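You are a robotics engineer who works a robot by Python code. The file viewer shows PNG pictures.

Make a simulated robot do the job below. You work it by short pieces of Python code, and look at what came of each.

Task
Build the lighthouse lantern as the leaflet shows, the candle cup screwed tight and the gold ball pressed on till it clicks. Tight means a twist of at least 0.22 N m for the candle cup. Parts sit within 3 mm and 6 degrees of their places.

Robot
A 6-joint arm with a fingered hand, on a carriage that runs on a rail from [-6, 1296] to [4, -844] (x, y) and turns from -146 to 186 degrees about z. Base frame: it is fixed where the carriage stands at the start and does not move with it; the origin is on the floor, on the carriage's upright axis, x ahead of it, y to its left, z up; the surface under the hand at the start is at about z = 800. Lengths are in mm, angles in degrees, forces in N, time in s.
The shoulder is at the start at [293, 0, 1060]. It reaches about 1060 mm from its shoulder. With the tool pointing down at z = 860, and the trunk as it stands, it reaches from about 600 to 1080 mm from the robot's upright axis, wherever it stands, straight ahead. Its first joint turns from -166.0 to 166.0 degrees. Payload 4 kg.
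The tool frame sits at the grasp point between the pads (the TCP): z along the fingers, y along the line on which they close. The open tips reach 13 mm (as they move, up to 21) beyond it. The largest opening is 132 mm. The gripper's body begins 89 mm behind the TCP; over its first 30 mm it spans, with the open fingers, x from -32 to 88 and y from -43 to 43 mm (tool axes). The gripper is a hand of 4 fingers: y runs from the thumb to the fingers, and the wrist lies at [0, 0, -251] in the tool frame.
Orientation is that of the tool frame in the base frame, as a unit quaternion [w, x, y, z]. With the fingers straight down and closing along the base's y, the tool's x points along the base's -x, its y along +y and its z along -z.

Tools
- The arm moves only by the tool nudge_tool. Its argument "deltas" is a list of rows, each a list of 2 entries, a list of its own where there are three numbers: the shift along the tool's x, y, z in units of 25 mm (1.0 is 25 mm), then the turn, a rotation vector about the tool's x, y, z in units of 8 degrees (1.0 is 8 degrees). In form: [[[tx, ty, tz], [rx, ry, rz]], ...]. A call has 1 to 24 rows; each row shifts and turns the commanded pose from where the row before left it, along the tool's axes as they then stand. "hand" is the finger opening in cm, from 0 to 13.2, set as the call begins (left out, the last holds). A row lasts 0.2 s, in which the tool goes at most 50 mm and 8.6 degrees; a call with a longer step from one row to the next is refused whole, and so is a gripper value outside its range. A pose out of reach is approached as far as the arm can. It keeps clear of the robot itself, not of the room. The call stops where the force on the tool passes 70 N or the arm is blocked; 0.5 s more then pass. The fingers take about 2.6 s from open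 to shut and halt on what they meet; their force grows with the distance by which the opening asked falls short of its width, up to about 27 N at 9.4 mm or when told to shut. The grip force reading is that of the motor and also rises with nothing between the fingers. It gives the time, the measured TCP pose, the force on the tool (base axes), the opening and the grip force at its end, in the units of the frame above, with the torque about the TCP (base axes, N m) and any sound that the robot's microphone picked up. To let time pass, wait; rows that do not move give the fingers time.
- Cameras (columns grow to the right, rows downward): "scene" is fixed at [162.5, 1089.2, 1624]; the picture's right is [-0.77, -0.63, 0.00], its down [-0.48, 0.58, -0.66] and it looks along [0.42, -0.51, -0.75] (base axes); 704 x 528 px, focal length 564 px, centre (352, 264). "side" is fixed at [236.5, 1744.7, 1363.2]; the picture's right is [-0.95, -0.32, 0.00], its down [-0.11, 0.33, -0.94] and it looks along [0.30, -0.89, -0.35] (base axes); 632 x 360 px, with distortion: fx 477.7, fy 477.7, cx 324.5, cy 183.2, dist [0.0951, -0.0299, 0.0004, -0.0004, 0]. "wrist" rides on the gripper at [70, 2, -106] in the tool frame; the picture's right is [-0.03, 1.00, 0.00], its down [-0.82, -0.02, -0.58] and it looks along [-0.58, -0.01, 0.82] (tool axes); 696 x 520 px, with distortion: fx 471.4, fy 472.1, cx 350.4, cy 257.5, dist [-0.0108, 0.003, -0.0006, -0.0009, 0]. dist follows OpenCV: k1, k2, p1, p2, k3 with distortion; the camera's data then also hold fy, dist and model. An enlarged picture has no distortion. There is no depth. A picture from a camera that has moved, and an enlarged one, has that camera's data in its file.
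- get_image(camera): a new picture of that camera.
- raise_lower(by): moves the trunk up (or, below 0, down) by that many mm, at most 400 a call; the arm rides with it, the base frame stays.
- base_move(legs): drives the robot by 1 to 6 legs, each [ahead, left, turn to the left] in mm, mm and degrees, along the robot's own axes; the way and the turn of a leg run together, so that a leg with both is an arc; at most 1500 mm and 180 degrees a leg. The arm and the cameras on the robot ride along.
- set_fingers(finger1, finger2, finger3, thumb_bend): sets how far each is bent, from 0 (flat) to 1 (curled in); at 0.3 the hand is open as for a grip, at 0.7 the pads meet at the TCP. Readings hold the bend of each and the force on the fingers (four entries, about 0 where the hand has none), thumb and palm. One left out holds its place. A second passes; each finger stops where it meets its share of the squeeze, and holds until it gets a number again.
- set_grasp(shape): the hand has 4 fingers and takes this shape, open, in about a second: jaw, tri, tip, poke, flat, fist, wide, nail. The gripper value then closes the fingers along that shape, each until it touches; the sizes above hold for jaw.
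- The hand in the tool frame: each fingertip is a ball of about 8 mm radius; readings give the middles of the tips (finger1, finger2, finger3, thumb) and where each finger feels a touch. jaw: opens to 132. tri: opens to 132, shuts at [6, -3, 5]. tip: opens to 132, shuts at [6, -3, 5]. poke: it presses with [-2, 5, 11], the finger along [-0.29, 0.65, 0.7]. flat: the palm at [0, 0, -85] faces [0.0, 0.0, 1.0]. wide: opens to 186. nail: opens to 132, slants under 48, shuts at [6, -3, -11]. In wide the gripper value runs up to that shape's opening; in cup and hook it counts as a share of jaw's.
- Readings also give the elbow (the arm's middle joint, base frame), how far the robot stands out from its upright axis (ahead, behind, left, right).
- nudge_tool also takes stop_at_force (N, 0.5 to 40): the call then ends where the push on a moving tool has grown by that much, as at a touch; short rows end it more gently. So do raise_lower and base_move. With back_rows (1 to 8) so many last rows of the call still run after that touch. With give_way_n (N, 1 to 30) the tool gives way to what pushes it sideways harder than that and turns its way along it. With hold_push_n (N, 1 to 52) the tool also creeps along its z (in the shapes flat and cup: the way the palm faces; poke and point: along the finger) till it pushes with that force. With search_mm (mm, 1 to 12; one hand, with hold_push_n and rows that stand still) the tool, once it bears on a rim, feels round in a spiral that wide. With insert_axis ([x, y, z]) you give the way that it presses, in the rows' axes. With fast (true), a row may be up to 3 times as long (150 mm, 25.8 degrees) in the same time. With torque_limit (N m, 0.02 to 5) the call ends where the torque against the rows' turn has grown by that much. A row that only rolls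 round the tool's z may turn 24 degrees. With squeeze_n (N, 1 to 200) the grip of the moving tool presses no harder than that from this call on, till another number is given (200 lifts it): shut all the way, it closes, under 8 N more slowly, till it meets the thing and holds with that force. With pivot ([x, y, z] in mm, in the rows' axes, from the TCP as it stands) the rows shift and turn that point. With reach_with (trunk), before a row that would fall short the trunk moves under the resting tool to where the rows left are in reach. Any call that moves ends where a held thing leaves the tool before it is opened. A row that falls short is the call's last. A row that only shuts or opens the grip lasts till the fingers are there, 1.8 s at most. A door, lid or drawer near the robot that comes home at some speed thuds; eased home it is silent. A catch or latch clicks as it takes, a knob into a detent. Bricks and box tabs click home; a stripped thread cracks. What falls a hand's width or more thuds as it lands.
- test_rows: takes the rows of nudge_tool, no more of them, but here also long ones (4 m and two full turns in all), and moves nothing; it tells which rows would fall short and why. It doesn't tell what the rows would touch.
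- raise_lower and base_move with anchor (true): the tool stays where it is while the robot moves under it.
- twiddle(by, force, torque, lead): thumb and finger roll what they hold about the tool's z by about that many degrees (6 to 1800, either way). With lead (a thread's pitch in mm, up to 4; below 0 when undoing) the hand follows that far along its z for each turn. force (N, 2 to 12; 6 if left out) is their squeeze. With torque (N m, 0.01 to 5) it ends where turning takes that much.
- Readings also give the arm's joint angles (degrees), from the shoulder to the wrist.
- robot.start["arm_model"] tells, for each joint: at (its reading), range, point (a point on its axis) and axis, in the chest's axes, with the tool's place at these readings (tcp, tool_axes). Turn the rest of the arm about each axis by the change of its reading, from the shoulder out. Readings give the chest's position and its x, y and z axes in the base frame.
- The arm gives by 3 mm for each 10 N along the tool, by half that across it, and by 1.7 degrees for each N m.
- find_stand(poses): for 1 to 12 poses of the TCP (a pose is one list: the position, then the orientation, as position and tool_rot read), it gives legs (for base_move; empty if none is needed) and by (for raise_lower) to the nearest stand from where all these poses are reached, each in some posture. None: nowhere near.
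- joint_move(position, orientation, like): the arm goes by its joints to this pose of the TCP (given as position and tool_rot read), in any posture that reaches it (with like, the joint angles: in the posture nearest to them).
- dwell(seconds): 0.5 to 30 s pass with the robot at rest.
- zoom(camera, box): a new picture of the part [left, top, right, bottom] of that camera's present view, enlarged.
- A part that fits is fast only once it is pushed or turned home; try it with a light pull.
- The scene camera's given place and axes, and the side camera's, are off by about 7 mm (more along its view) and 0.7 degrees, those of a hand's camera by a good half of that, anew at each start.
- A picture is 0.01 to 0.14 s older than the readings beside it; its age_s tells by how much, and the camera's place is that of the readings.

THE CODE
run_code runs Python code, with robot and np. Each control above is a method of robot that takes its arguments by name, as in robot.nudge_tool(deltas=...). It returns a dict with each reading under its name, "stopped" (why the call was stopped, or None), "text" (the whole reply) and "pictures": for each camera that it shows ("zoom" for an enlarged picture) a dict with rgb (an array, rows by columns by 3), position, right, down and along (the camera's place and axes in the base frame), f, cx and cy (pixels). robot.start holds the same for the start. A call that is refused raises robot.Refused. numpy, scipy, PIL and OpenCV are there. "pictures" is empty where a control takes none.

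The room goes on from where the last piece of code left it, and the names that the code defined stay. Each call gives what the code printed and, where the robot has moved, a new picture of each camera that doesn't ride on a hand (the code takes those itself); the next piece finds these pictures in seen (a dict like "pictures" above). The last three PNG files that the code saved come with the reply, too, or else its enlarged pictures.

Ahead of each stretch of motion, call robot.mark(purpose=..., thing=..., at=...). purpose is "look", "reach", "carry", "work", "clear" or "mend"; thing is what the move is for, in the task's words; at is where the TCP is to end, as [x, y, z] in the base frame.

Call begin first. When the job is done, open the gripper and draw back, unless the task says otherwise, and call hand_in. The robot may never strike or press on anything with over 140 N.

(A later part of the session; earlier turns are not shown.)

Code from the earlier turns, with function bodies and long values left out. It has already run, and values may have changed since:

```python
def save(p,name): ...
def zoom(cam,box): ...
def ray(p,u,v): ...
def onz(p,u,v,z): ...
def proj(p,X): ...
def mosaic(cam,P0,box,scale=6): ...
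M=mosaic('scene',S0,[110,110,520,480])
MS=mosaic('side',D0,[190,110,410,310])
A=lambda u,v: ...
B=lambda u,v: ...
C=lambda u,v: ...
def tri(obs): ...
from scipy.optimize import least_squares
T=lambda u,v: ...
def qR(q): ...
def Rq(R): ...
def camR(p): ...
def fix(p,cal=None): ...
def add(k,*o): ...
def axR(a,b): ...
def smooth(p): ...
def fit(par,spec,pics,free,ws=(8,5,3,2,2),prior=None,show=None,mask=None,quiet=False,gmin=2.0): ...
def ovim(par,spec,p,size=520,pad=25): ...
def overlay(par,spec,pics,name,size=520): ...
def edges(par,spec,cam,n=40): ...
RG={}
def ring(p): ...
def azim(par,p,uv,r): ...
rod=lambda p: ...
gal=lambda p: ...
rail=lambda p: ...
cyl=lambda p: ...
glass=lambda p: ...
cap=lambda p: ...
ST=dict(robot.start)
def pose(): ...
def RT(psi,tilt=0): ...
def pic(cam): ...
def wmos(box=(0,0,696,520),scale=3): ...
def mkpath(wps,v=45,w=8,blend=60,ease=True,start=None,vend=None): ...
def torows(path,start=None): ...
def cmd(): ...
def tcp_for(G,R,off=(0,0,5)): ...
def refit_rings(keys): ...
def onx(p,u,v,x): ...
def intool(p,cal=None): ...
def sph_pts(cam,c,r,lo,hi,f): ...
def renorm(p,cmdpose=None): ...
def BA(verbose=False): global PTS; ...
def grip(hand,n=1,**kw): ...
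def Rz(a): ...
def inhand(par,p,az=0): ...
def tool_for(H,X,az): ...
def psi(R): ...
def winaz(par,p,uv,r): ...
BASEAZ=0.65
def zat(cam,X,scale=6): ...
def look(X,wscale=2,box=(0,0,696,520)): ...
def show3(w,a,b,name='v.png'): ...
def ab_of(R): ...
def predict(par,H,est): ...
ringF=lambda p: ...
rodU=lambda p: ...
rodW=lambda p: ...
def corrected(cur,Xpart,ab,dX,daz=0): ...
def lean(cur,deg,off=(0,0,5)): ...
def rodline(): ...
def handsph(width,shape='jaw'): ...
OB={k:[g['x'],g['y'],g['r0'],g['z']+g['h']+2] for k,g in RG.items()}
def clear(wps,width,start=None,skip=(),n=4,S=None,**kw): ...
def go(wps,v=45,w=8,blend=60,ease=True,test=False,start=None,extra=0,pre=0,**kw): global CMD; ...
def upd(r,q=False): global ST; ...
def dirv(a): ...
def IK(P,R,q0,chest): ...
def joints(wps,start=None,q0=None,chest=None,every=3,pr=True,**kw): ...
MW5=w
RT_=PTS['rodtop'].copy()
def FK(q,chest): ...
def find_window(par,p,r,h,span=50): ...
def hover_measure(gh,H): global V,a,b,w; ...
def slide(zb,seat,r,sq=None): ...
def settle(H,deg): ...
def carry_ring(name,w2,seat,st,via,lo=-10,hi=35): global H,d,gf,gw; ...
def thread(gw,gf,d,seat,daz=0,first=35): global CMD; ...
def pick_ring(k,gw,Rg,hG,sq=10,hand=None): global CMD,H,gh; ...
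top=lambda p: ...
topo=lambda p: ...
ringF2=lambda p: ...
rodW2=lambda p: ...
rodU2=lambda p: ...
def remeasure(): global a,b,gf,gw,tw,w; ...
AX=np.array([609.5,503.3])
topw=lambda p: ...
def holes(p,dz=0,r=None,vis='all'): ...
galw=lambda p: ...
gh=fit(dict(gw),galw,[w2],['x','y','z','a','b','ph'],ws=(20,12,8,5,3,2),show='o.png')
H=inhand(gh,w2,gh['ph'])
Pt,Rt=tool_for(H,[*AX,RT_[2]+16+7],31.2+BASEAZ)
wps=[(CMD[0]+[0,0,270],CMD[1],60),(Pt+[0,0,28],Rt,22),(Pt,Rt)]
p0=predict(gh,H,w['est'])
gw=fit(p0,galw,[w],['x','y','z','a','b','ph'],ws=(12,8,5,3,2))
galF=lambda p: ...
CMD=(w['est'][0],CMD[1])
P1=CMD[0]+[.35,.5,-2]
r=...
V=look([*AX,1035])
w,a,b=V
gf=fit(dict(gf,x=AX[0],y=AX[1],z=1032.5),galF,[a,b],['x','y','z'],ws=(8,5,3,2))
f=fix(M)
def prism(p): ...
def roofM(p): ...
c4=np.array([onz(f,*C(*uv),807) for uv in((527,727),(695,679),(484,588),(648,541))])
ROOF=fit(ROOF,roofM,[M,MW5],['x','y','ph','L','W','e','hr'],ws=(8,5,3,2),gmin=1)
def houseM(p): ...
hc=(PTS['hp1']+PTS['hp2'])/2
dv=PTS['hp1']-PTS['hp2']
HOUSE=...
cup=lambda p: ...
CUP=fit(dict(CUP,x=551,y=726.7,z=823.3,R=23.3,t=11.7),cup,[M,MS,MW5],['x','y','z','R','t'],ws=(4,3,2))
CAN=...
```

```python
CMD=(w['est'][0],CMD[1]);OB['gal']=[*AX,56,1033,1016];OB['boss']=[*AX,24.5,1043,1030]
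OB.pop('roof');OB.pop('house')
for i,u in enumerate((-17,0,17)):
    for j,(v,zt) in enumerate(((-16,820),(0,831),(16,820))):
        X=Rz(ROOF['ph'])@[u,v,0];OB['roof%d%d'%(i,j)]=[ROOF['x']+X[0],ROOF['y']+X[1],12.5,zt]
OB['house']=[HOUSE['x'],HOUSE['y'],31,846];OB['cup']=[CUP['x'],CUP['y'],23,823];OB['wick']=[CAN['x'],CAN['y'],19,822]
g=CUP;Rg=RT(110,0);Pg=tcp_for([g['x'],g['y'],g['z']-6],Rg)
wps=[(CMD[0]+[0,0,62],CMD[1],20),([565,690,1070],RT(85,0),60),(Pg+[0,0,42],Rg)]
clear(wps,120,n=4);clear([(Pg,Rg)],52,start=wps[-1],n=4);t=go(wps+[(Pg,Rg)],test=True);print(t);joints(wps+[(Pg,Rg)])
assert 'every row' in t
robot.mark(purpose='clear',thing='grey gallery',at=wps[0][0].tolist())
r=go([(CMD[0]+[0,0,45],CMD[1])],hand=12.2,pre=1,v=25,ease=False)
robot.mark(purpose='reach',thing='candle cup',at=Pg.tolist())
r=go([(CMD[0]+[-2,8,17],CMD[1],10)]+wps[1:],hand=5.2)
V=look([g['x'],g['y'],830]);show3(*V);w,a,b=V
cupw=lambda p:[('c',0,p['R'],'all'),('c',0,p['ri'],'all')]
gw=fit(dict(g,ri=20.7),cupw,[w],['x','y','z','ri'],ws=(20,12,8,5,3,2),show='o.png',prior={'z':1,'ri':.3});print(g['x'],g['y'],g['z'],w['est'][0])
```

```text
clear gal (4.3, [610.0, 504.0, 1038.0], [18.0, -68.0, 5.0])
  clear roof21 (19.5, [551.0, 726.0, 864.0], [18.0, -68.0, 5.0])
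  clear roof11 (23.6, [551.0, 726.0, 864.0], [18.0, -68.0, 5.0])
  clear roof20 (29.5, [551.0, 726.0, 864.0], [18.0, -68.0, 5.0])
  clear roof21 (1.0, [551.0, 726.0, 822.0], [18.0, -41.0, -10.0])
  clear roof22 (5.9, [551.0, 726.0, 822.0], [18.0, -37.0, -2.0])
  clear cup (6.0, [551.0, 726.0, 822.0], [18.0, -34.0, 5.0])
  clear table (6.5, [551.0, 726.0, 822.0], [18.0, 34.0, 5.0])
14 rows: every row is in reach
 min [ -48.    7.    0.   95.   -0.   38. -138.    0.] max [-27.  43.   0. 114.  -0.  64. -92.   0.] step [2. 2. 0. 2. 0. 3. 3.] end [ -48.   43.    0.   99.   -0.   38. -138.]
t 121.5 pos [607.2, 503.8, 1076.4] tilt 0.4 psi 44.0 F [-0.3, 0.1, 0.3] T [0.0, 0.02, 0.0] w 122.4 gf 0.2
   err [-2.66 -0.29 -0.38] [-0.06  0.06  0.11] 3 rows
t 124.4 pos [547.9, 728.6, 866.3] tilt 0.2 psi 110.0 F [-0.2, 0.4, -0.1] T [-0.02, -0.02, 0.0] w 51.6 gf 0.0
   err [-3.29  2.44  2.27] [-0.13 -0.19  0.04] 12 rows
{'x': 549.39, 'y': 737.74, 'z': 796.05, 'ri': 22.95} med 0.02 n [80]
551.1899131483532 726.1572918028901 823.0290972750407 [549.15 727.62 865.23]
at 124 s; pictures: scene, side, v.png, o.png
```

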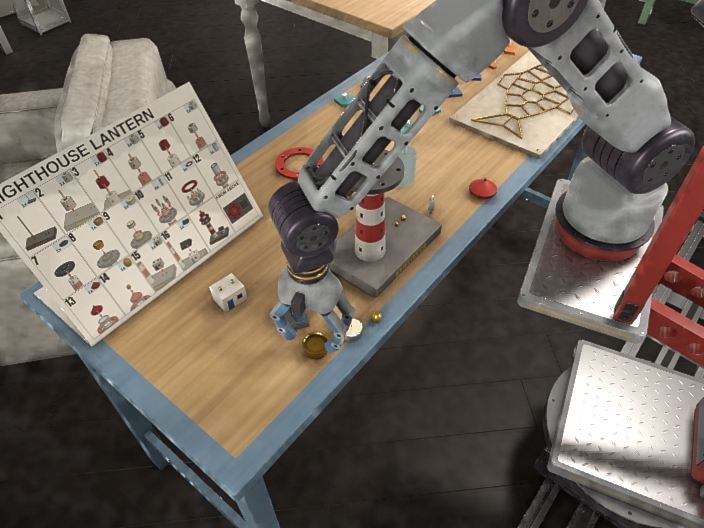

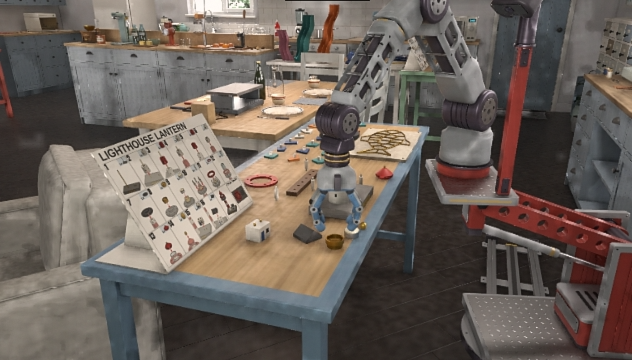

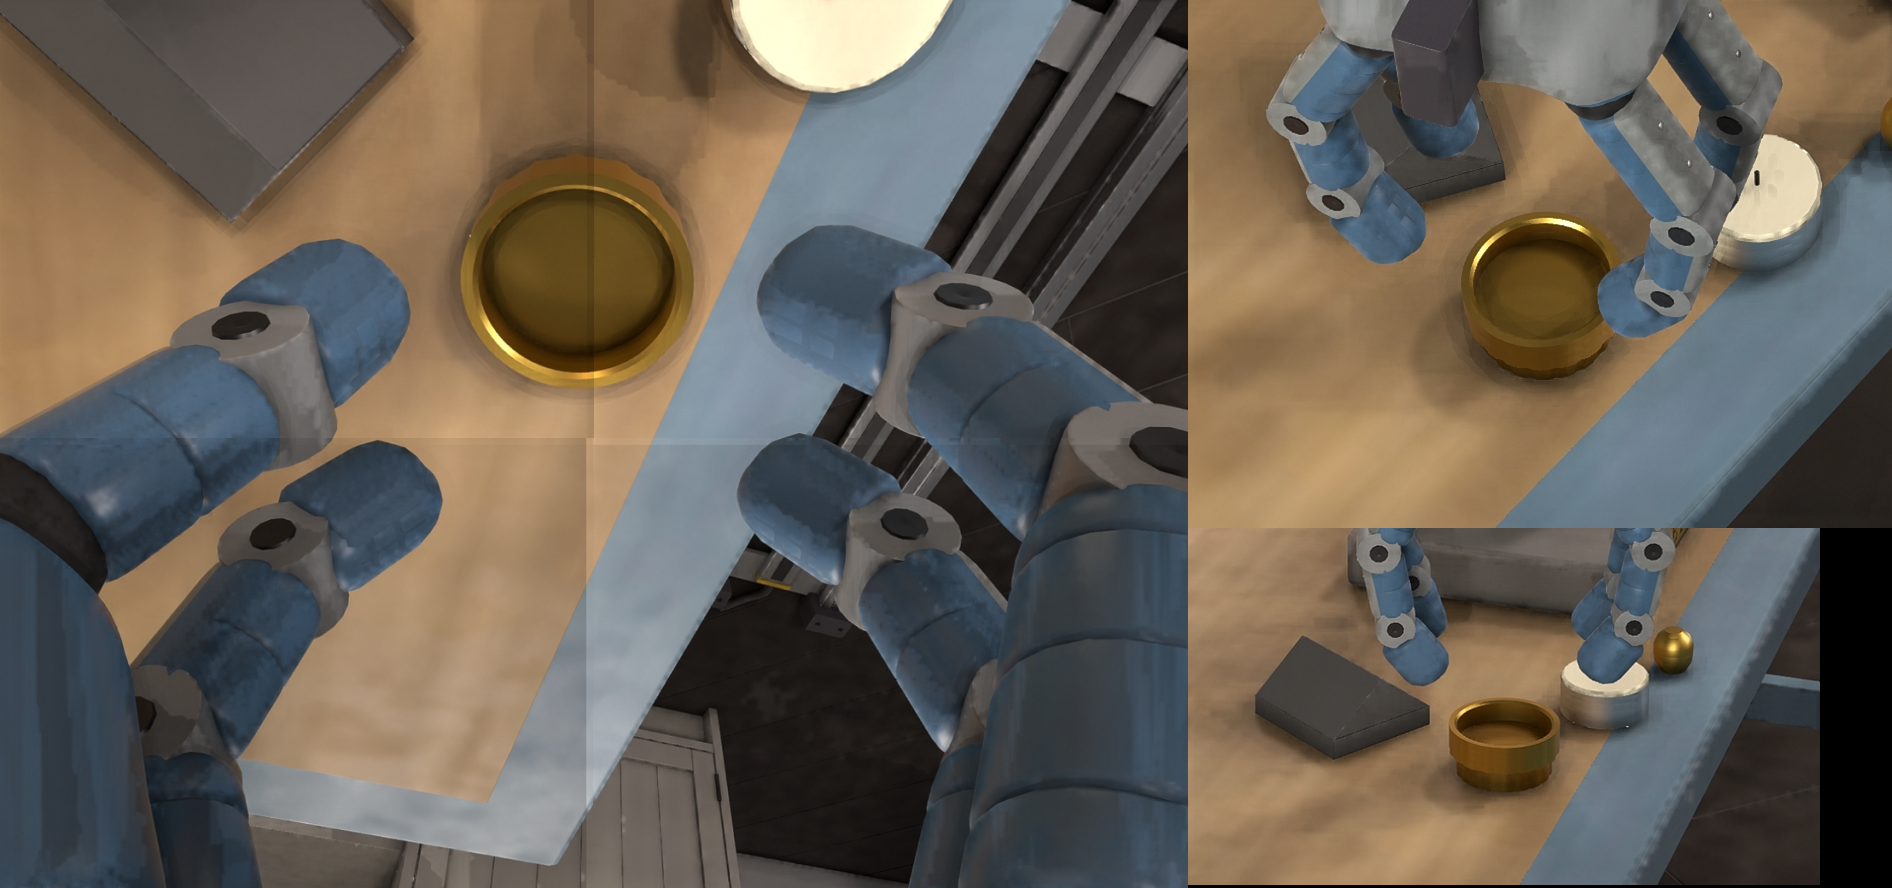

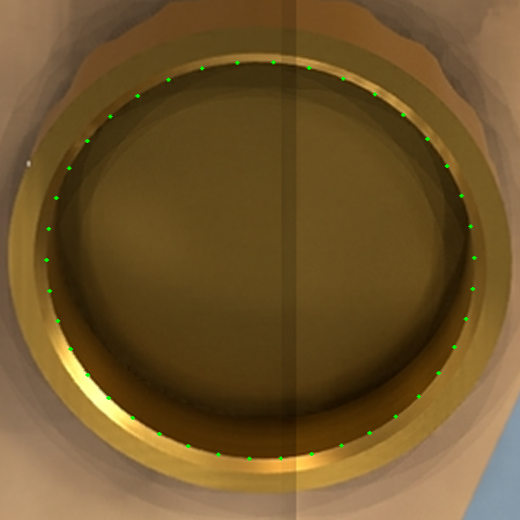

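```python
cupw=lambda p:[('c',0,p['R'],(70,290)),('c',-1.2,p['ri'],(-120,120))]
X=onz(fix(w),577*1040/888,278*1040/888,822.5);print(X)
gw=fit(dict(CUP,x=X[0],y=X[1]-.5,z=822.5,ri=19.6),cupw,[w],['x','y'],ws=(5,3,2))
gw=fit(gw,cupw,[w],['x','y','z','ri'],ws=(3,2),show='o.png',prior={'z':.5})
Rg=RT(119,0);Pg=tcp_for([gw['x'],gw['y'],gw['z']-5.5],Rg)
clear([(Pg,Rg)],50,n=5);print(Pg)
```

```text
[553.09 724.3  822.5 ]
{'x': 553.61, 'y': 723.53} med 0.57 n [26]
{'x': 553.77, 'y': 723.37, 'z': 822.27, 'ri': 19.38} med 0.85 n [34]
  clear roof21 (1.4, [554.0, 723.0, 822.0], [18.0, -40.0, -10.0])
  clear wick (1.5, [554.0, 723.0, 822.0], [18.0, 36.0, -2.0])
  clear cup (2.6, [554.0, 723.0, 822.0], [-18.0, 33.0, 5.0])
  clear table (6.3, [554.0, 723.0, 822.0], [18.0, 33.0, 5.0])
  clear roof22 (7.5, [554.0, 723.0, 822.0], [18.0, -36.0, -2.0])
[553.77 723.37 821.77]
at 124 s; pictures: o.png
```

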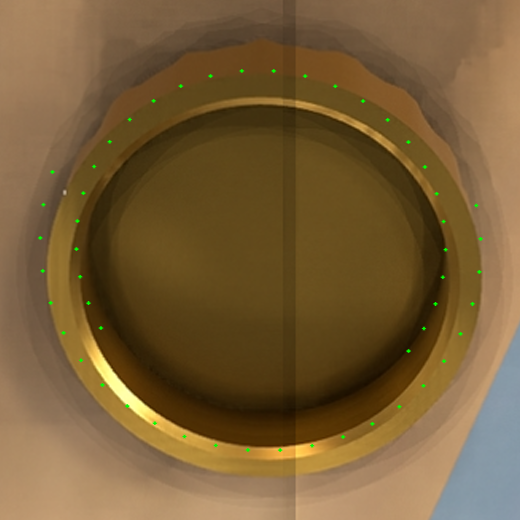

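```python
gw=fit(dict(CUP,x=552.4,y=726.3,z=822.5,ri=19.6),cupw,[w],['x','y'],ws=(6,4,3,2))
gw=fit(gw,cupw,[w],['x','y','z','ri'],ws=(3,2),show='o.png',prior={'z':.5})
off=np.array([gw['x']-CUP['x'],gw['y']-CUP['y'],gw['z']-CUP['z']]);print(off)
CMD=(w['est'][0]-off,CMD[1])
for ps in(110,115,120):
    Rg=RT(ps,0);Pg=tcp_for([CUP['x'],CUP['y'],CUP['z']-5.5],Rg);clear([(Pg,Rg)],48,n=3)
```

```text
{'x': 552.32, 'y': 726.51} med 0.17 n [52]
{'x': 552.29, 'y': 726.63, 'z': 822.23, 'ri': 19.6} med 0.16 n [52]
[ 1.1   0.47 -0.8 ]
  clear roof21 (2.5, [551.0, 726.0, 823.0], [18.0, -39.0, -10.0])
  clear cup (3.8, [551.0, 726.0, 828.0], [18.0, -32.0, 5.0])
  clear roof22 (6.6, [551.0, 726.0, 823.0], [18.0, -35.0, -2.0])
  clear cup (3.8, [551.0, 726.0, 828.0], [18.0, -32.0, 5.0])
  clear roof21 (3.9, [551.0, 726.0, 823.0], [18.0, -39.0, -10.0])
  clear wick (6.1, [551.0, 726.0, 823.0], [18.0, 35.0, -2.0])
  clear cup (3.8, [551.0, 726.0, 828.0], [18.0, -32.0, 5.0])
  clear wick (4.3, [551.0, 726.0, 823.0], [18.0, 35.0, -2.0])
  clear roof21 (6.0, [551.0, 726.0, 823.0], [18.0, -39.0, -10.0])
at 124 s; pictures: o.png
```

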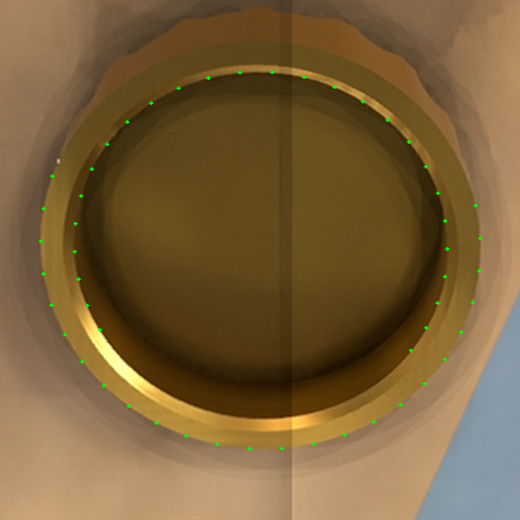

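```python
Rg=RT(117,0);Pg=tcp_for([CUP['x'],CUP['y'],CUP['z']-5.5],Rg)
go([(Pg+[0,0,25],Rg,8),(Pg,Rg)],v=16,hand=4.8);grip(0,squeeze_n=10)
w2=renorm(wmos(scale=2),CMD);w2['wk']=1.5;CMD=(w2['est'][0],CMD[1])
cupw=lambda p:[('c',0,p['R'],(110,250)),('c',0,p['R'],(-40,40)),('c',-1.2,19.6,(-120,120))]
gh=fit(dict(gw,x=CMD[0][0],y=CMD[0][1],z=CMD[0][2]+.5),cupw,[w2],['x','y','z'],ws=(7,5,3,2),show='o.png')
save(w2['rgb'],'w.png');print(CMD[0])
```

```text
t 125.8 pos [551.0, 725.8, 821.6] tilt 0.2 psi 116.9 F [-0.8, -0.9, -0.3] T [-0.01, 0.01, -0.02] w 48.7 gf 0.1
   err [-0.19 -0.36 -0.93] [-0.12 -0.2  -0.09] 5 rows
t 127.3 pos [550.9, 725.7, 821.5] tilt 0.2 psi 116.9 F [0.5, 0.2, 1.0] T [-0.01, 0.0, 0.01] w 28.8 gf 6.9
    ['mean force: [0.09, -0.07, -0.07]']
    [3.9, 4.4, 4.9, 0.1, 3.4, 0.0] [[17.9, 21.3, 5.2], [-18.0, 23.6, 5.4], [-17.5, -23.3, 5.4], [18.1, -19.2, 4.7]]
{'x': 552.52, 'y': 725.57, 'z': 824.49} med 0.6 n [31]
[551.6  725.89 821.76]
at 127 s; pictures: scene, side, o.png, w.png
```

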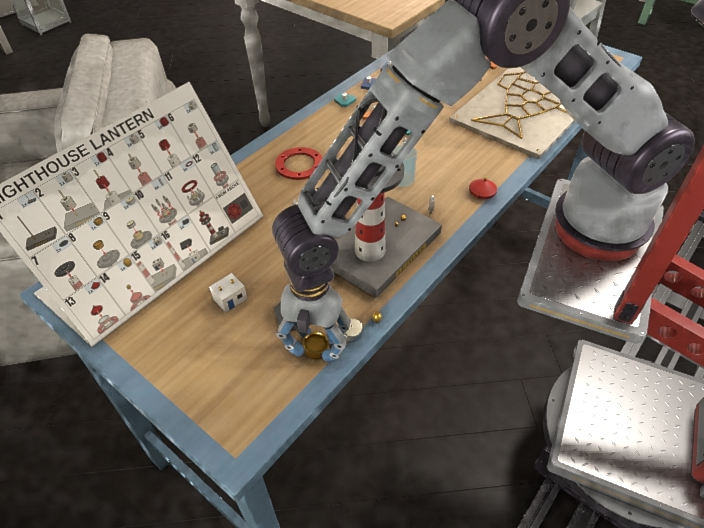

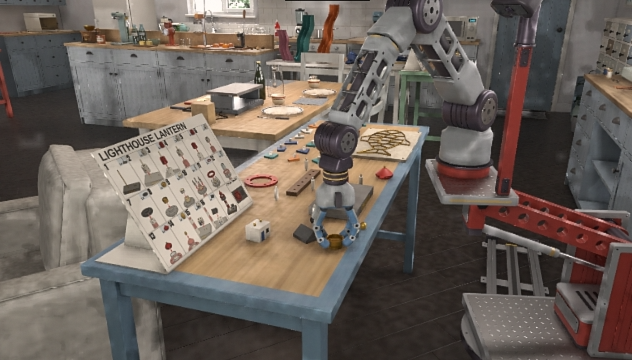

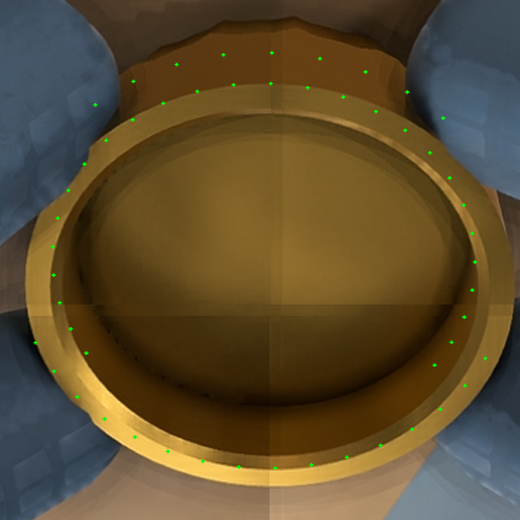

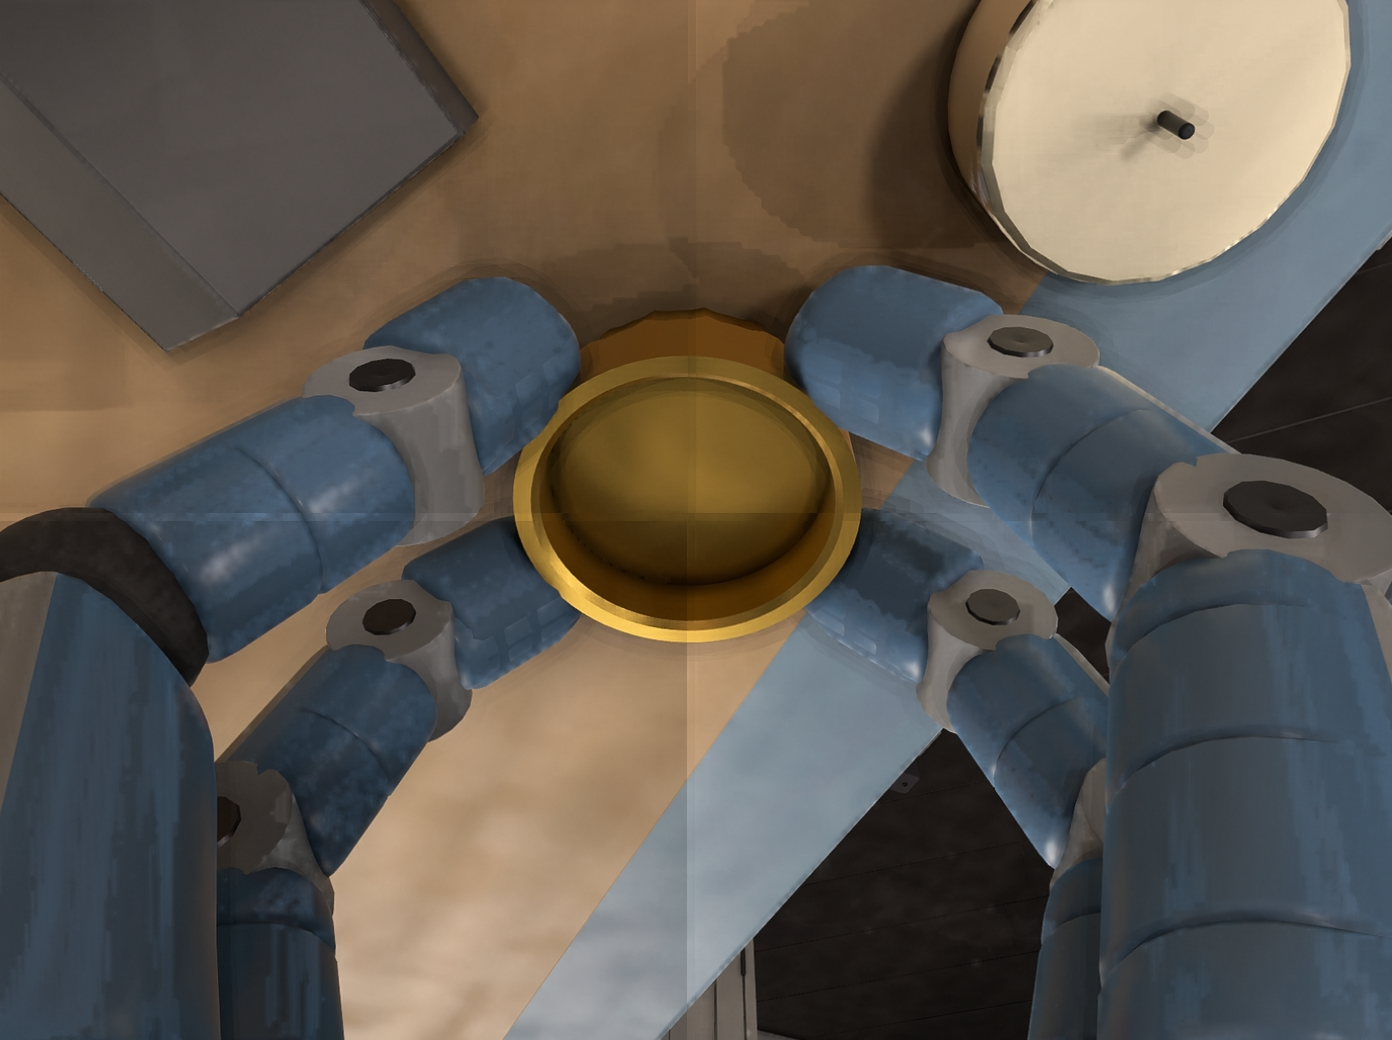

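```python
def circ(p,pts,r,z0,fixz=False):
    f=fix(p)
    def res(x):
        z=z0 if fixz else x[2]
        return [np.linalg.norm(onz(f,*uv,z)[:2]-x[:2])-r for uv in pts]
    c=np.mean([onz(f,*uv,z0) for uv in pts],0);s=least_squares(res,c if not fixz else c[:2]);return np.r_[s.x,z0][:3]
X=circ(w2,[(688,356),(688,642),(513,497),(861,497)],23,823);print(X)
cupw=lambda p:[('c',0,p['R'],(100,260)),('c',0,p['R'],(-40,40)),('c',-1.1,19.6,(-100,100))]
gh=fit(dict(gw,x=X[0],y=X[1],z=X[2]),cupw,[w2],['x','y','z'],ws=(3,2),show='o.png')
H=inhand(gh,w2);print(H[0])
az0=0
Pt,Rt=tool_for(H,[*AX,RT_[2]+22+6],az0);print(Pt,psi(Rt))
wps=[(CMD[0]+[0,0,275],CMD[1],60),(Pt+[0,0,26],Rt,22),(Pt,Rt)]
clear(wps,29,skip=('cup',),n=3);t=go(wps,test=True);print(t);joints(wps);assert 'every row' in t
robot.mark(purpose='carry',thing='candle cup',at=(Pt-[0,0,7]).tolist())
go(wps)
V=look([*AX,1060]);show3(*V);w,a,b=V
gw=fit(predict(gh,H,w['est']),cupw,[w],['x','y','z'],ws=(5,3,2))
gw2=fit(gw,cupw,[w],['x','y','z','a','b'],ws=(3,2))
galw2=lambda p:[('c',0,p['R'],(-60,60))]+[h for h in holes(p,-1.09,3.33)]
tw=fit(dict(gw,x=AX[0],y=AX[1],z=1032.4,a=0,b=0,R=55.88,ph=32),galw2,[w],['x','y','z','ph'],ws=(15,10,6,3,2))
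cupF=lambda p:[('c',0,p['R'],'all'),('c',-11.8,p['R'],(-35,35)),('c',-22,19.5,(-35,35))]
gf=fit(gw,cupF,[a,b],['x','y','z'],ws=(5,3,2))
tf=fit(dict(tw,hb=9.97,rh=4.43),lambda p:[('c',0,p['R'],(-110,110)),('c',-10,p['R'],'front')]+holes(p,0,4.2),[a,b],['x','y','z','ph'],ws=(5,3,2))
save(np.hstack([ovim(gw,cupw,w,480),ovim(tw,galw2,w,480),ovim(gf,cupF,a,480),ovim(gf,cupF,b,480)]),'o.png')
print(gw['x']-tw['x'],gw['y']-tw['y'],gw['z']-tw['z'],'|',gf['x']-tf['x'],gf['y']-tf['y'],gf['z']-tf['z'])
```

```text
[550.5  728.48 823.38]
{'x': 550.66, 'y': 728.14, 'z': 823.82} med 0.14 n [47]
[-2.42 -0.18 -2.06]
[ 610.44  501.05 1075.56] 116.86222399593467
  clear roof21 (11.1, [552.0, 726.0, 828.0], [18.0, -29.0, -10.0])
  clear wick (12.1, [552.0, 726.0, 828.0], [18.0, 26.0, -2.0])
  clear table (12.3, [552.0, 726.0, 828.0], [18.0, 22.0, 5.0])
13 rows: every row is in reach
 min [ -48.    6.    0.   88.   -0.   40. -165.    0.] max [ -27.   41.    0.  113.    0.   69. -145.    0.] step [2. 2. 0. 3. 0. 3. 2.] end [ -27.    7.    0.  113.   -0.   60. -165.]
t 130.4 pos [612.5, 498.8, 1075.9] tilt 0.1 psi 116.9 F [0.5, -0.7, -1.4] T [0.0, 0.0, 0.02] w 26.9 gf 10.5
   err [ 2.06 -2.25  0.34] [0.06 0.1  0.05] 13 rows
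{'x': 611.25, 'y': 502.93, 'z': 1076.59} med 0.5 n [45]
{'x': 611.5, 'y': 502.41, 'z': 1077.47, 'a': -1.33, 'b': 0.24} med 0.1 n [46]
{'x': 607.71, 'y': 505.56, 'z': 1031.97, 'ph': 32.05} med 0.18 n [61]
{'x': 611.14, 'y': 502.6, 'z': 1077.82} med 0.55 n [22, 41]
{'x': 607.71, 'y': 506.46, 'z': 1033.13, 'ph': 32.35} med 0.46 n [45, 94]
3.5385444607253476 -2.637362515548091 44.621569520969615 | 3.428353018563712 -3.8623787242559047 44.6915534466209
at 130 s; pictures: scene, side, v.png, o.png
```

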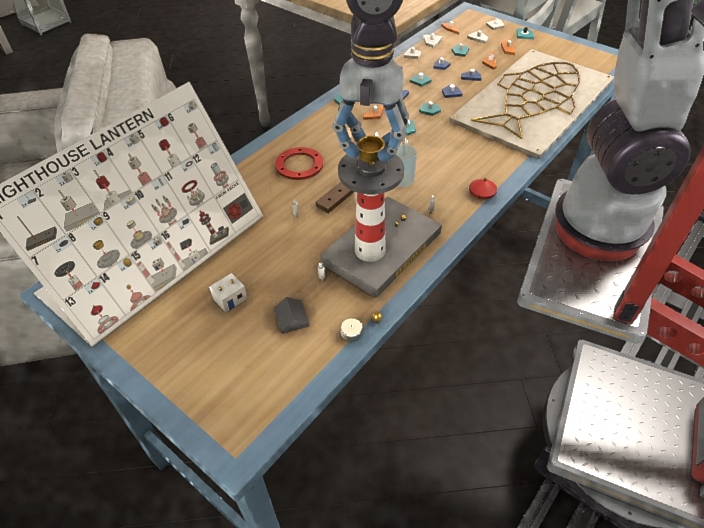

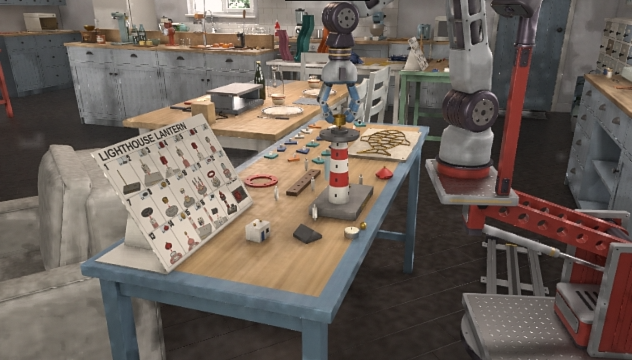

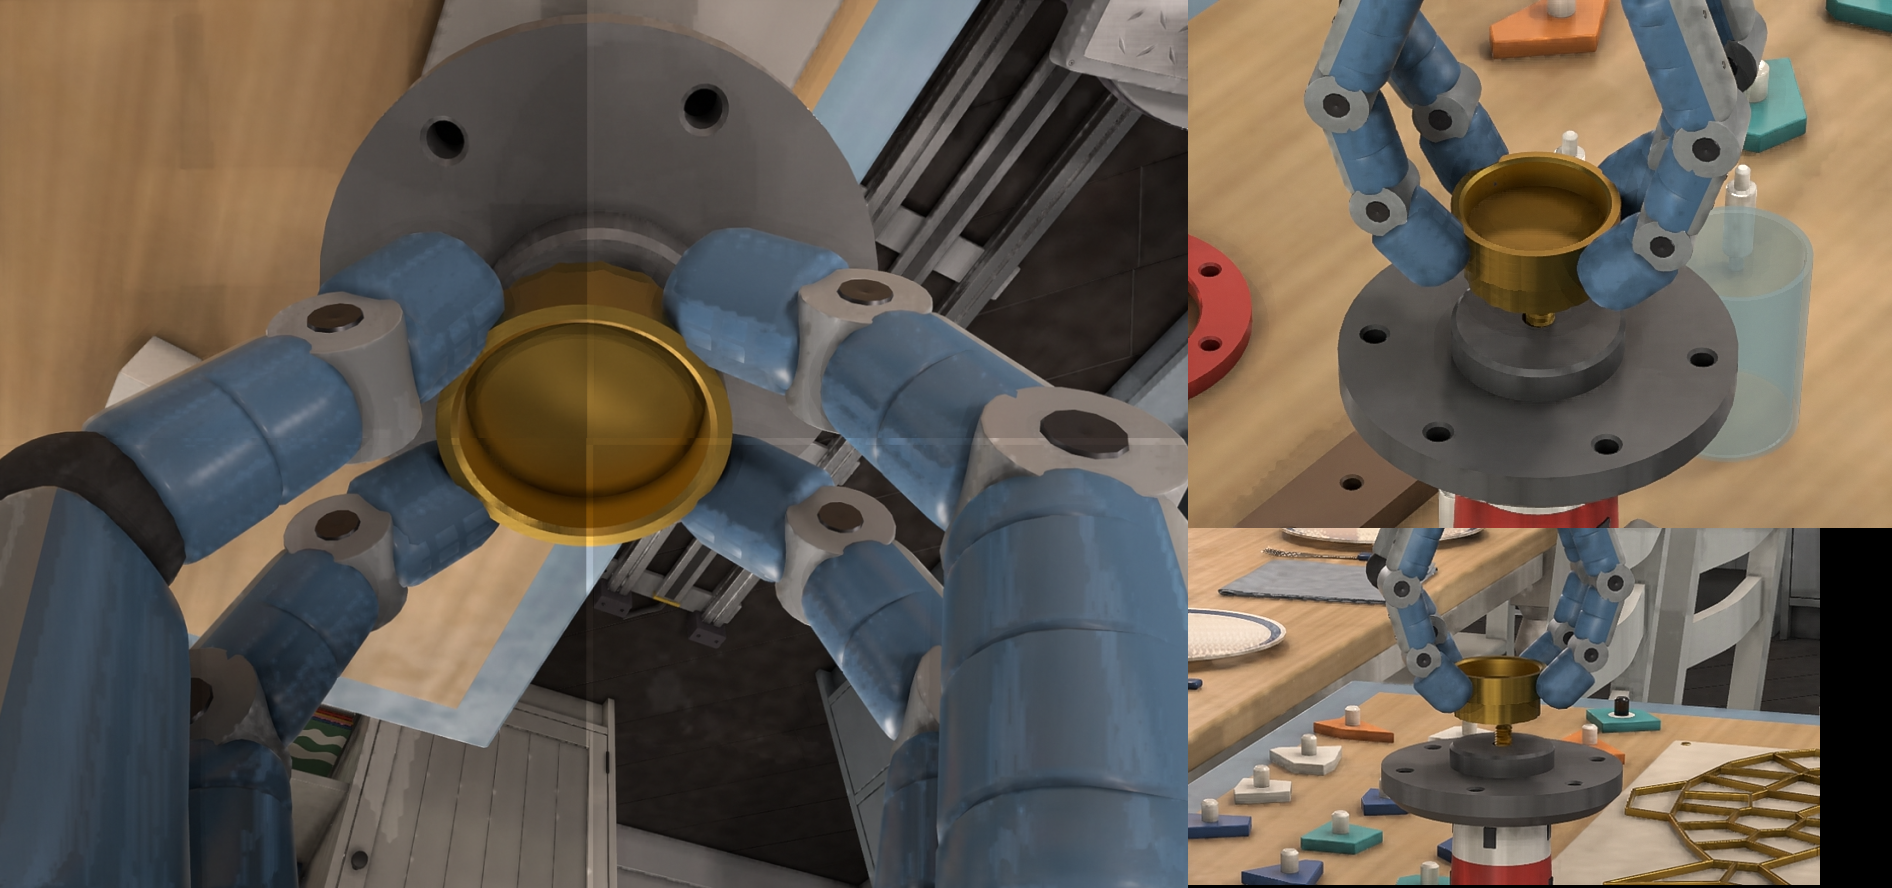

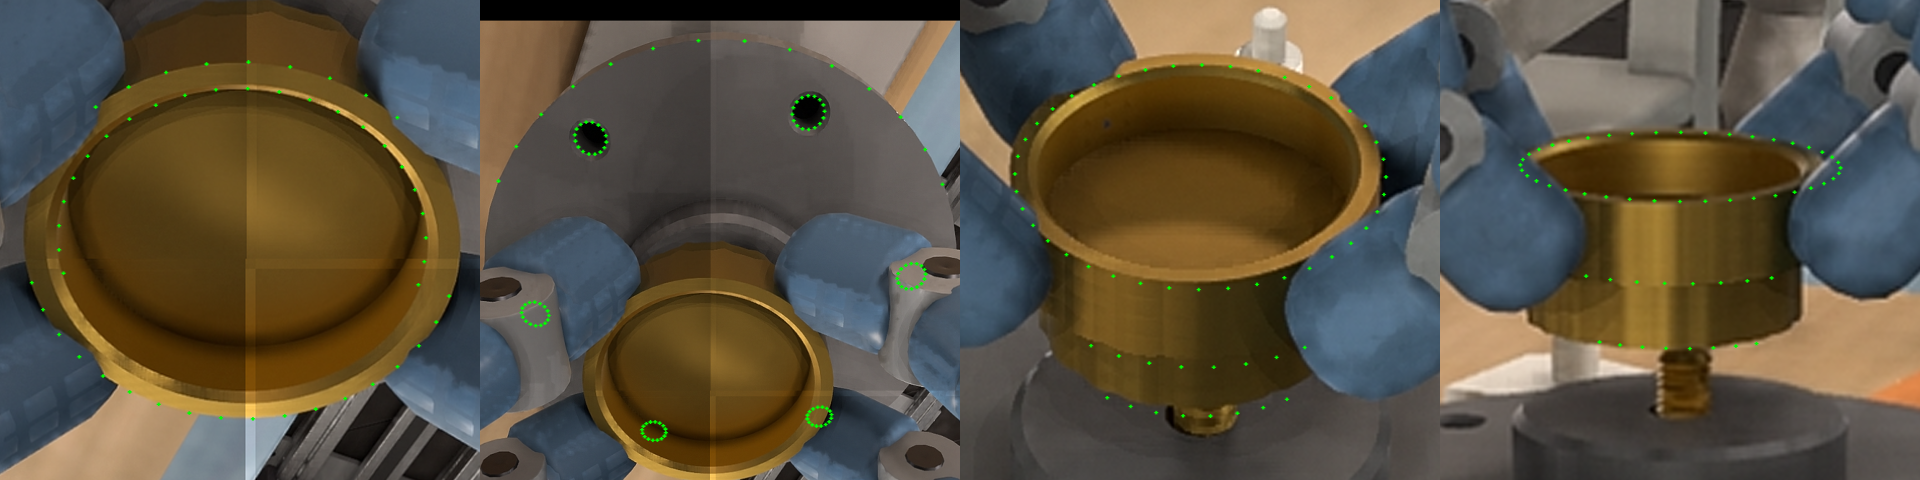

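```python
galF2=lambda p:[('c',0,p['R'],(-110,110)),('c',-10,p['R'],'front')]+holes(p,-1.09,3.33)
tf=fit(dict(tw,x=609.6,y=503.8,z=1032.4),galF2,[a,b],['x','y','z','ph'],ws=(3,2,2))
cupF=lambda p:[('c',0,p['R'],(-50,50)),('c',0,p['R'],(140,220)),('c',-11.8,p['R'],(-35,35)),('c',-22,19.8,(-45,45)),('c',-1.1,19.6,(-120,120))]
gf=fit(dict(gw2,x=613.2,y=500.8,z=1077.8),cupF,[a,b],['x','y','z'],ws=(3,2,2))
gf2=fit(gf,cupF,[a,b],['x','y','z','a','b'],ws=(2,2))
save(np.vstack([np.hstack([ovim(gf2,cupF,a,600),ovim(gf2,cupF,b,600),ovim(gw2,cupw,w,600)]),np.hstack([ovim(tf,galF2,a,600),ovim(tf,galF2,b,600),ovim(tw,galw2,w,600)])]),'o.png')
print(gw2['x']-tw['x'],gw2['y']-tw['y'],gw2['z']-tw['z'],'|',gf2['x']-tf['x'],gf2['y']-tf['y'],gf2['z']-tf['z'])
print(inhand(gw2,w)[0],ST['fingertips'])
```

```text
{'x': 609.88, 'y': 503.38, 'z': 1031.95, 'ph': 32.23} med 0.48 n [111, 95]
{'x': 613.08, 'y': 501.31, 'z': 1077.66} med 0.28 n [60, 53]
{'x': 613.17, 'y': 501.21, 'z': 1077.54, 'a': -0.82, 'b': 0.04} med 0.44 n [60, 56]
3.7853836922078017 -3.149414517131902 45.49749659060808 | 3.292692880214304 -2.1625401975493332 45.595030196639755
[-2.34 -0.62 -2.03] [[17.8, 20.1, 3.5], [-17.8, 22.6, 4.9], [-18.0, -22.1, 4.6], [19.1, -19.2, 5.0]]
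at 130 s; pictures: o.png
```

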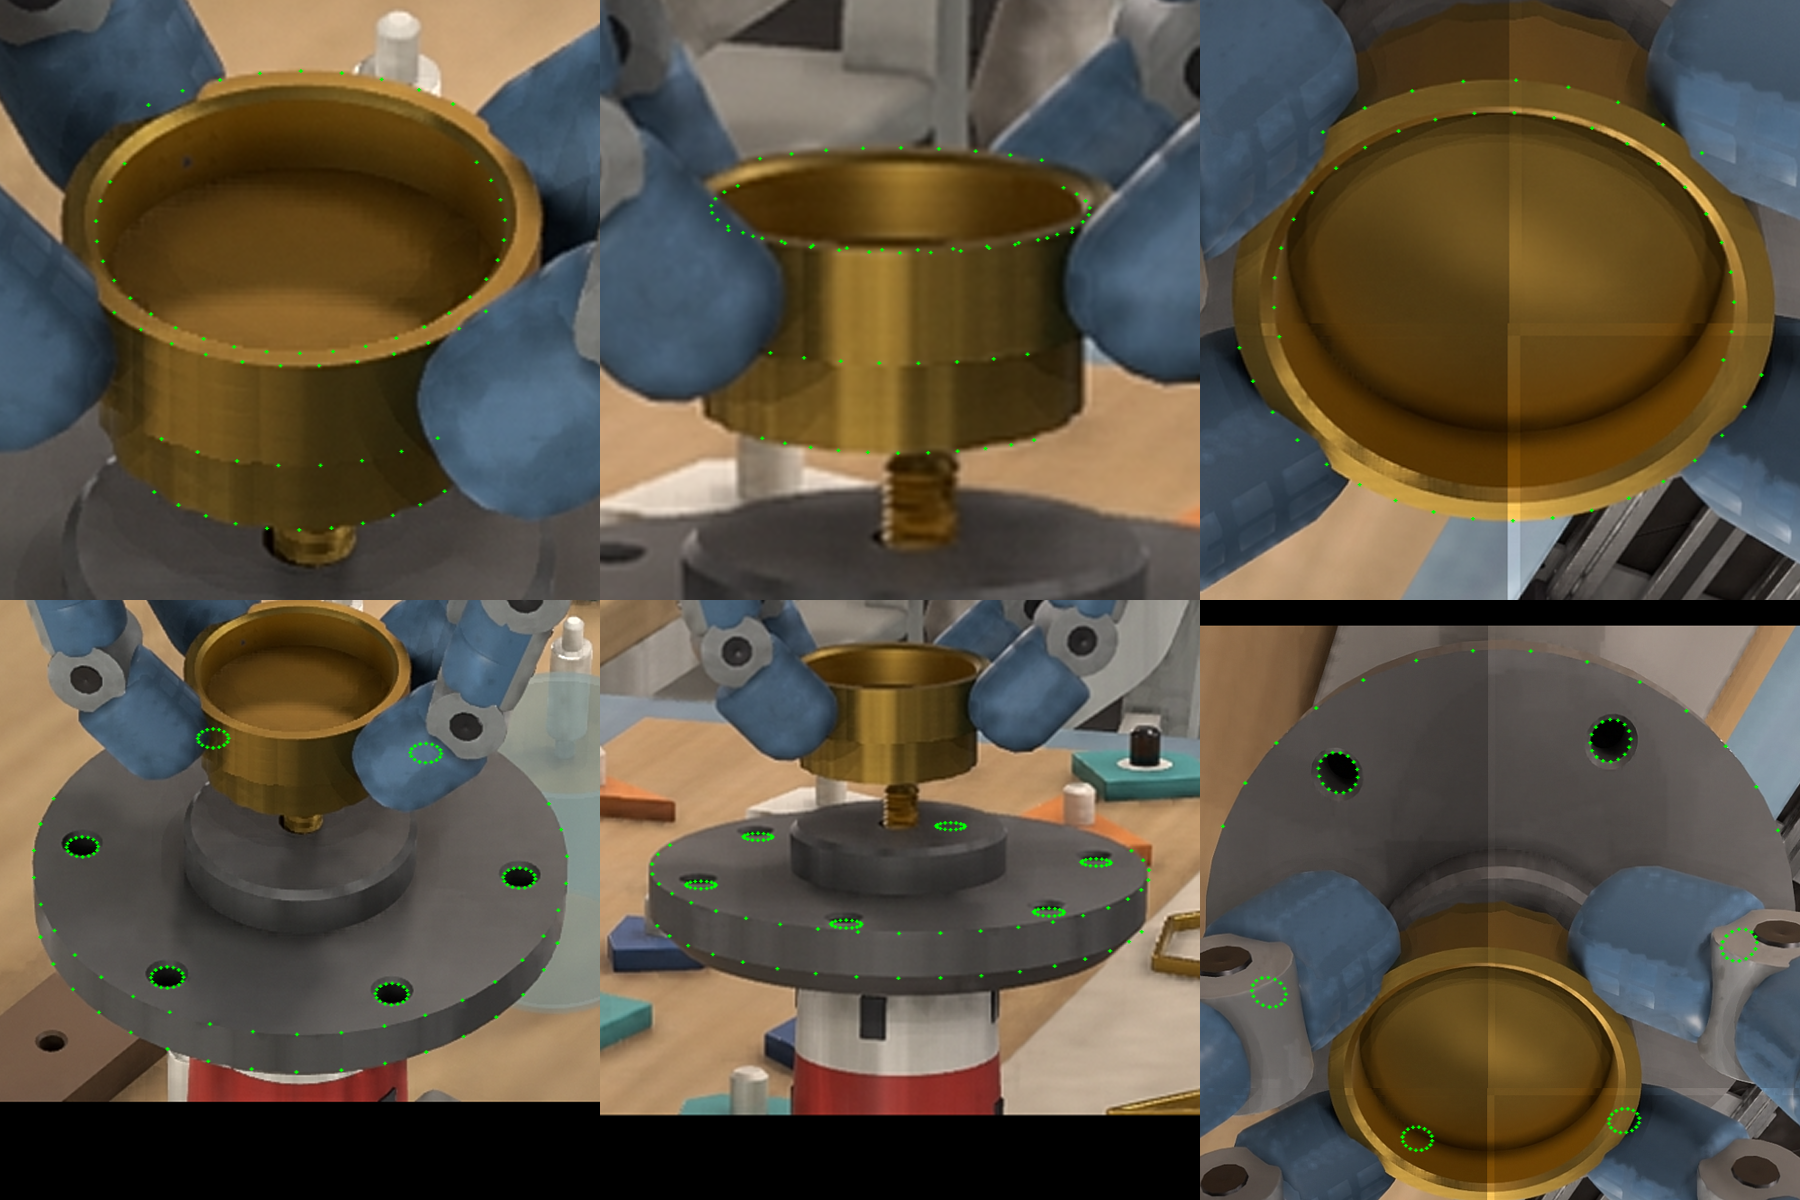

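```python
CMD=(w['est'][0],CMD[1]);Xb=np.array([gw2['x'],gw2['y'],gw2['z']])-axR(-1.05,.12)@[0,0,22]
P1,R1=corrected(CMD,Xb,(-1.05,.12),np.array([-3.85,2.8,-3.0]))
r=go([(P1,R1)],v=3,ease=False)
def cupmeas(show=True):
    global w,a,b,gw2,tw,gf2,tf
    w,a,b=look([*AX,1060])
    p=predict(gw2,HC,w['est']);gw2=fit(p,cupw,[w],['x','y','z'],ws=(4,3,2),quiet=True);gw2=fit(gw2,cupw,[w],['x','y','z','a','b'],ws=(3,2))
    tw=fit(dict(tw,x=609.7,y=503.5,z=1032.2),galw2,[w],['x','y','z','ph'],ws=(22,15,10,6,3,2))
    o=np.array([gw2['x']-tw['x'],gw2['y']-tw['y'],gw2['z']-tw['z']])
    tf=fit(tf,galF2,[a,b],['x','y','z','ph'],ws=(3,2,2))
    gf2=fit(dict(gw2,x=tf['x']+o[0],y=tf['y']+o[1],z=tf['z']+o[2]),cupF,[a,b],['x','y','z'],ws=(3,2,2))
    print('wrist',o,'fixed',np.array([gf2['x']-tf['x'],gf2['y']-tf['y'],gf2['z']-tf['z']]))
    if show:save(np.hstack([ovim(gf2,cupF,a,600,pad=45),ovim(gf2,cupF,b,600,pad=45),ovim(gw2,cupw,w,600)]),'o.png')
HC=inhand(gw2,w)
cupmeas()
```

```text
t 131.3 pos [608.4, 501.7, 1072.6] tilt 1.1 psi 116.9 F [-0.4, 0.6, -1.1] T [0.01, 0.01, -0.01] w 27.4 gf 10.4
   err [ 0.28 -0.78  0.2 ] [ 0.07 -0.03  0.05] 2 rows
{'x': 608.21, 'y': 504.91, 'z': 1074.67, 'a': 0.23, 'b': 0.62} med 0.11 n [45]
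{'x': 608.96, 'y': 505.16, 'z': 1031.91, 'ph': 32.11} med 0.13 n [61]
{'x': 609.99, 'y': 503.23, 'z': 1031.79, 'ph': 32.22} med 0.44 n [103, 84]
{'x': 608.81, 'y': 503.82, 'z': 1074.93} med 0.4 n [59, 56]
wrist [-0.75 -0.25 42.76] fixed [-1.18  0.59 43.14]
at 131 s; pictures: scene, side, o.png
```

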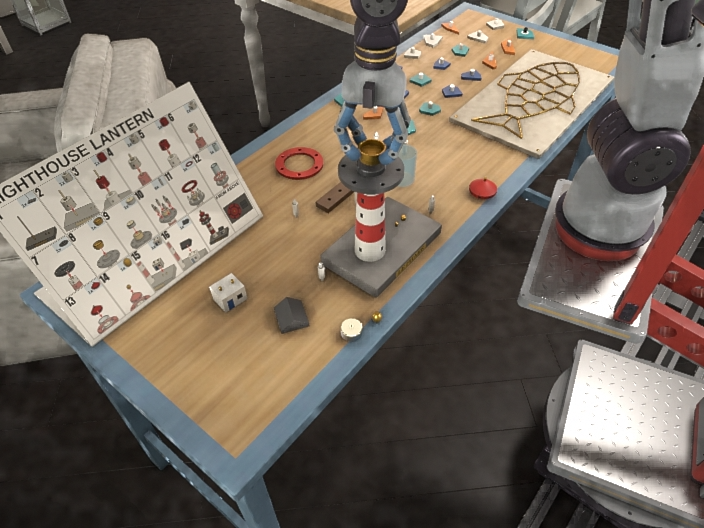

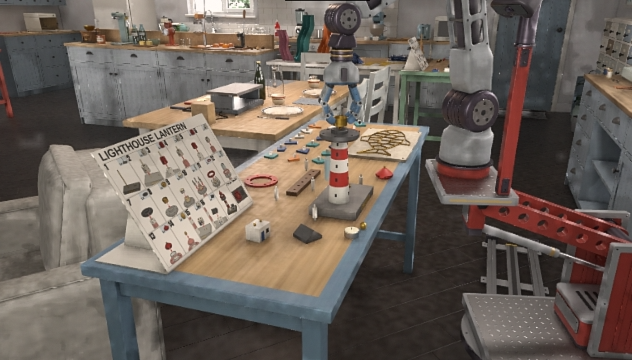

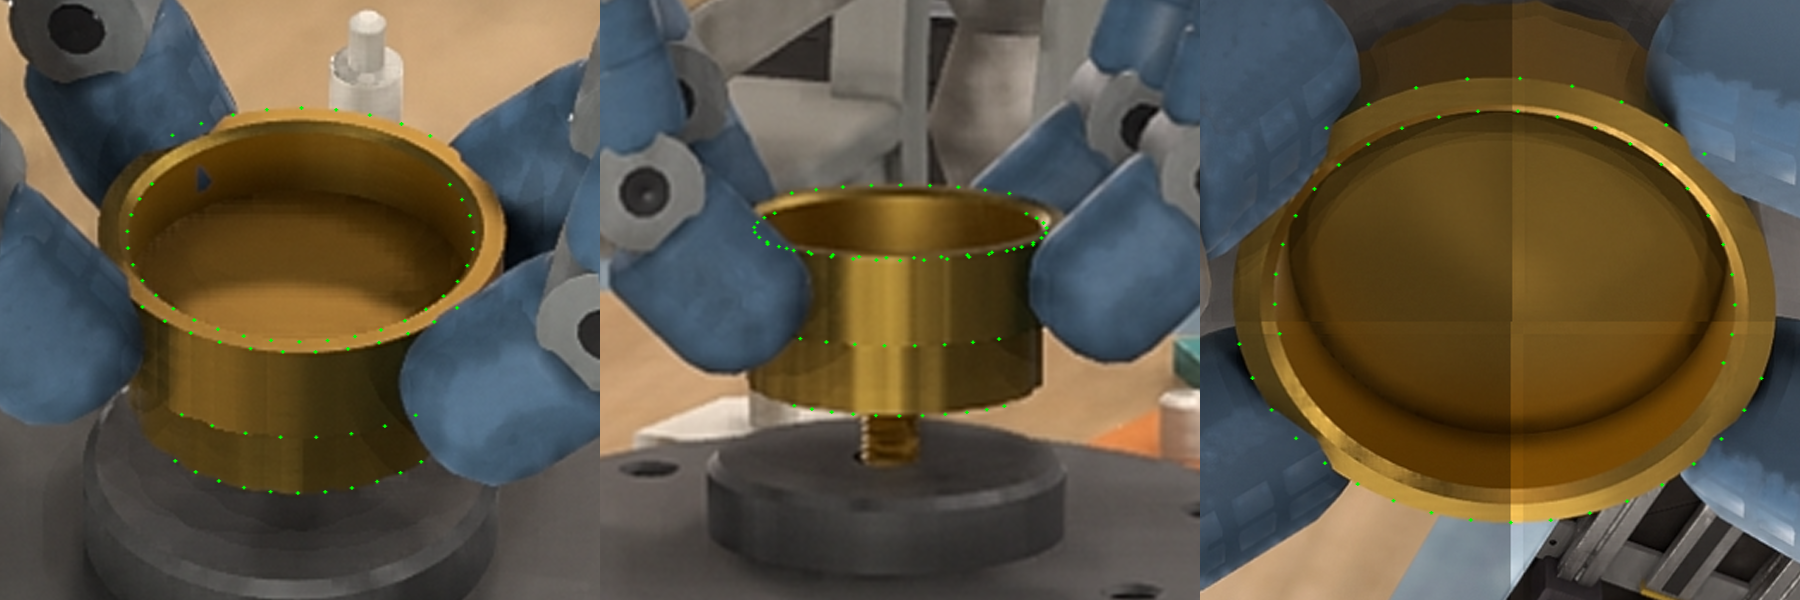

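```python
CMD=(w['est'][0],CMD[1])
r=go([(CMD[0]+[.45,-.35,-1],CMD[1],.5),(CMD[0]+[.45,-.35,-9],CMD[1])],v=1.2,ease=False,stop_at_force=3)
cupmeas()
```

```text
t 132.9 pos [608.1, 502.1, 1067.3] tilt 0.9 psi 116.8 F [3.3, -2.5, -2.3] T [0.0, -0.07, 0.01] w 27.5 gf 10.0
    ["stopped in row 6: the force on the tool changed by as much as was asked; the commanded pose now lies on the row's line, as far along as the tool got"]
{'x': 608.41, 'y': 504.54, 'z': 1069.32, 'a': -0.12, 'b': -0.11} med 0.04 n [45]
{'x': 608.97, 'y': 505.07, 'z': 1032.05, 'ph': 32.12} med 0.17 n [71]
{'x': 610.0, 'y': 503.23, 'z': 1031.79, 'ph': 32.23} med 0.44 n [105, 88]
{'x': 609.15, 'y': 503.51, 'z': 1069.35} med 0.27 n [63, 58]
wrist [-0.55 -0.53 37.27] fixed [-0.85  0.28 37.56]
at 133 s; pictures: scene, side, o.png
```

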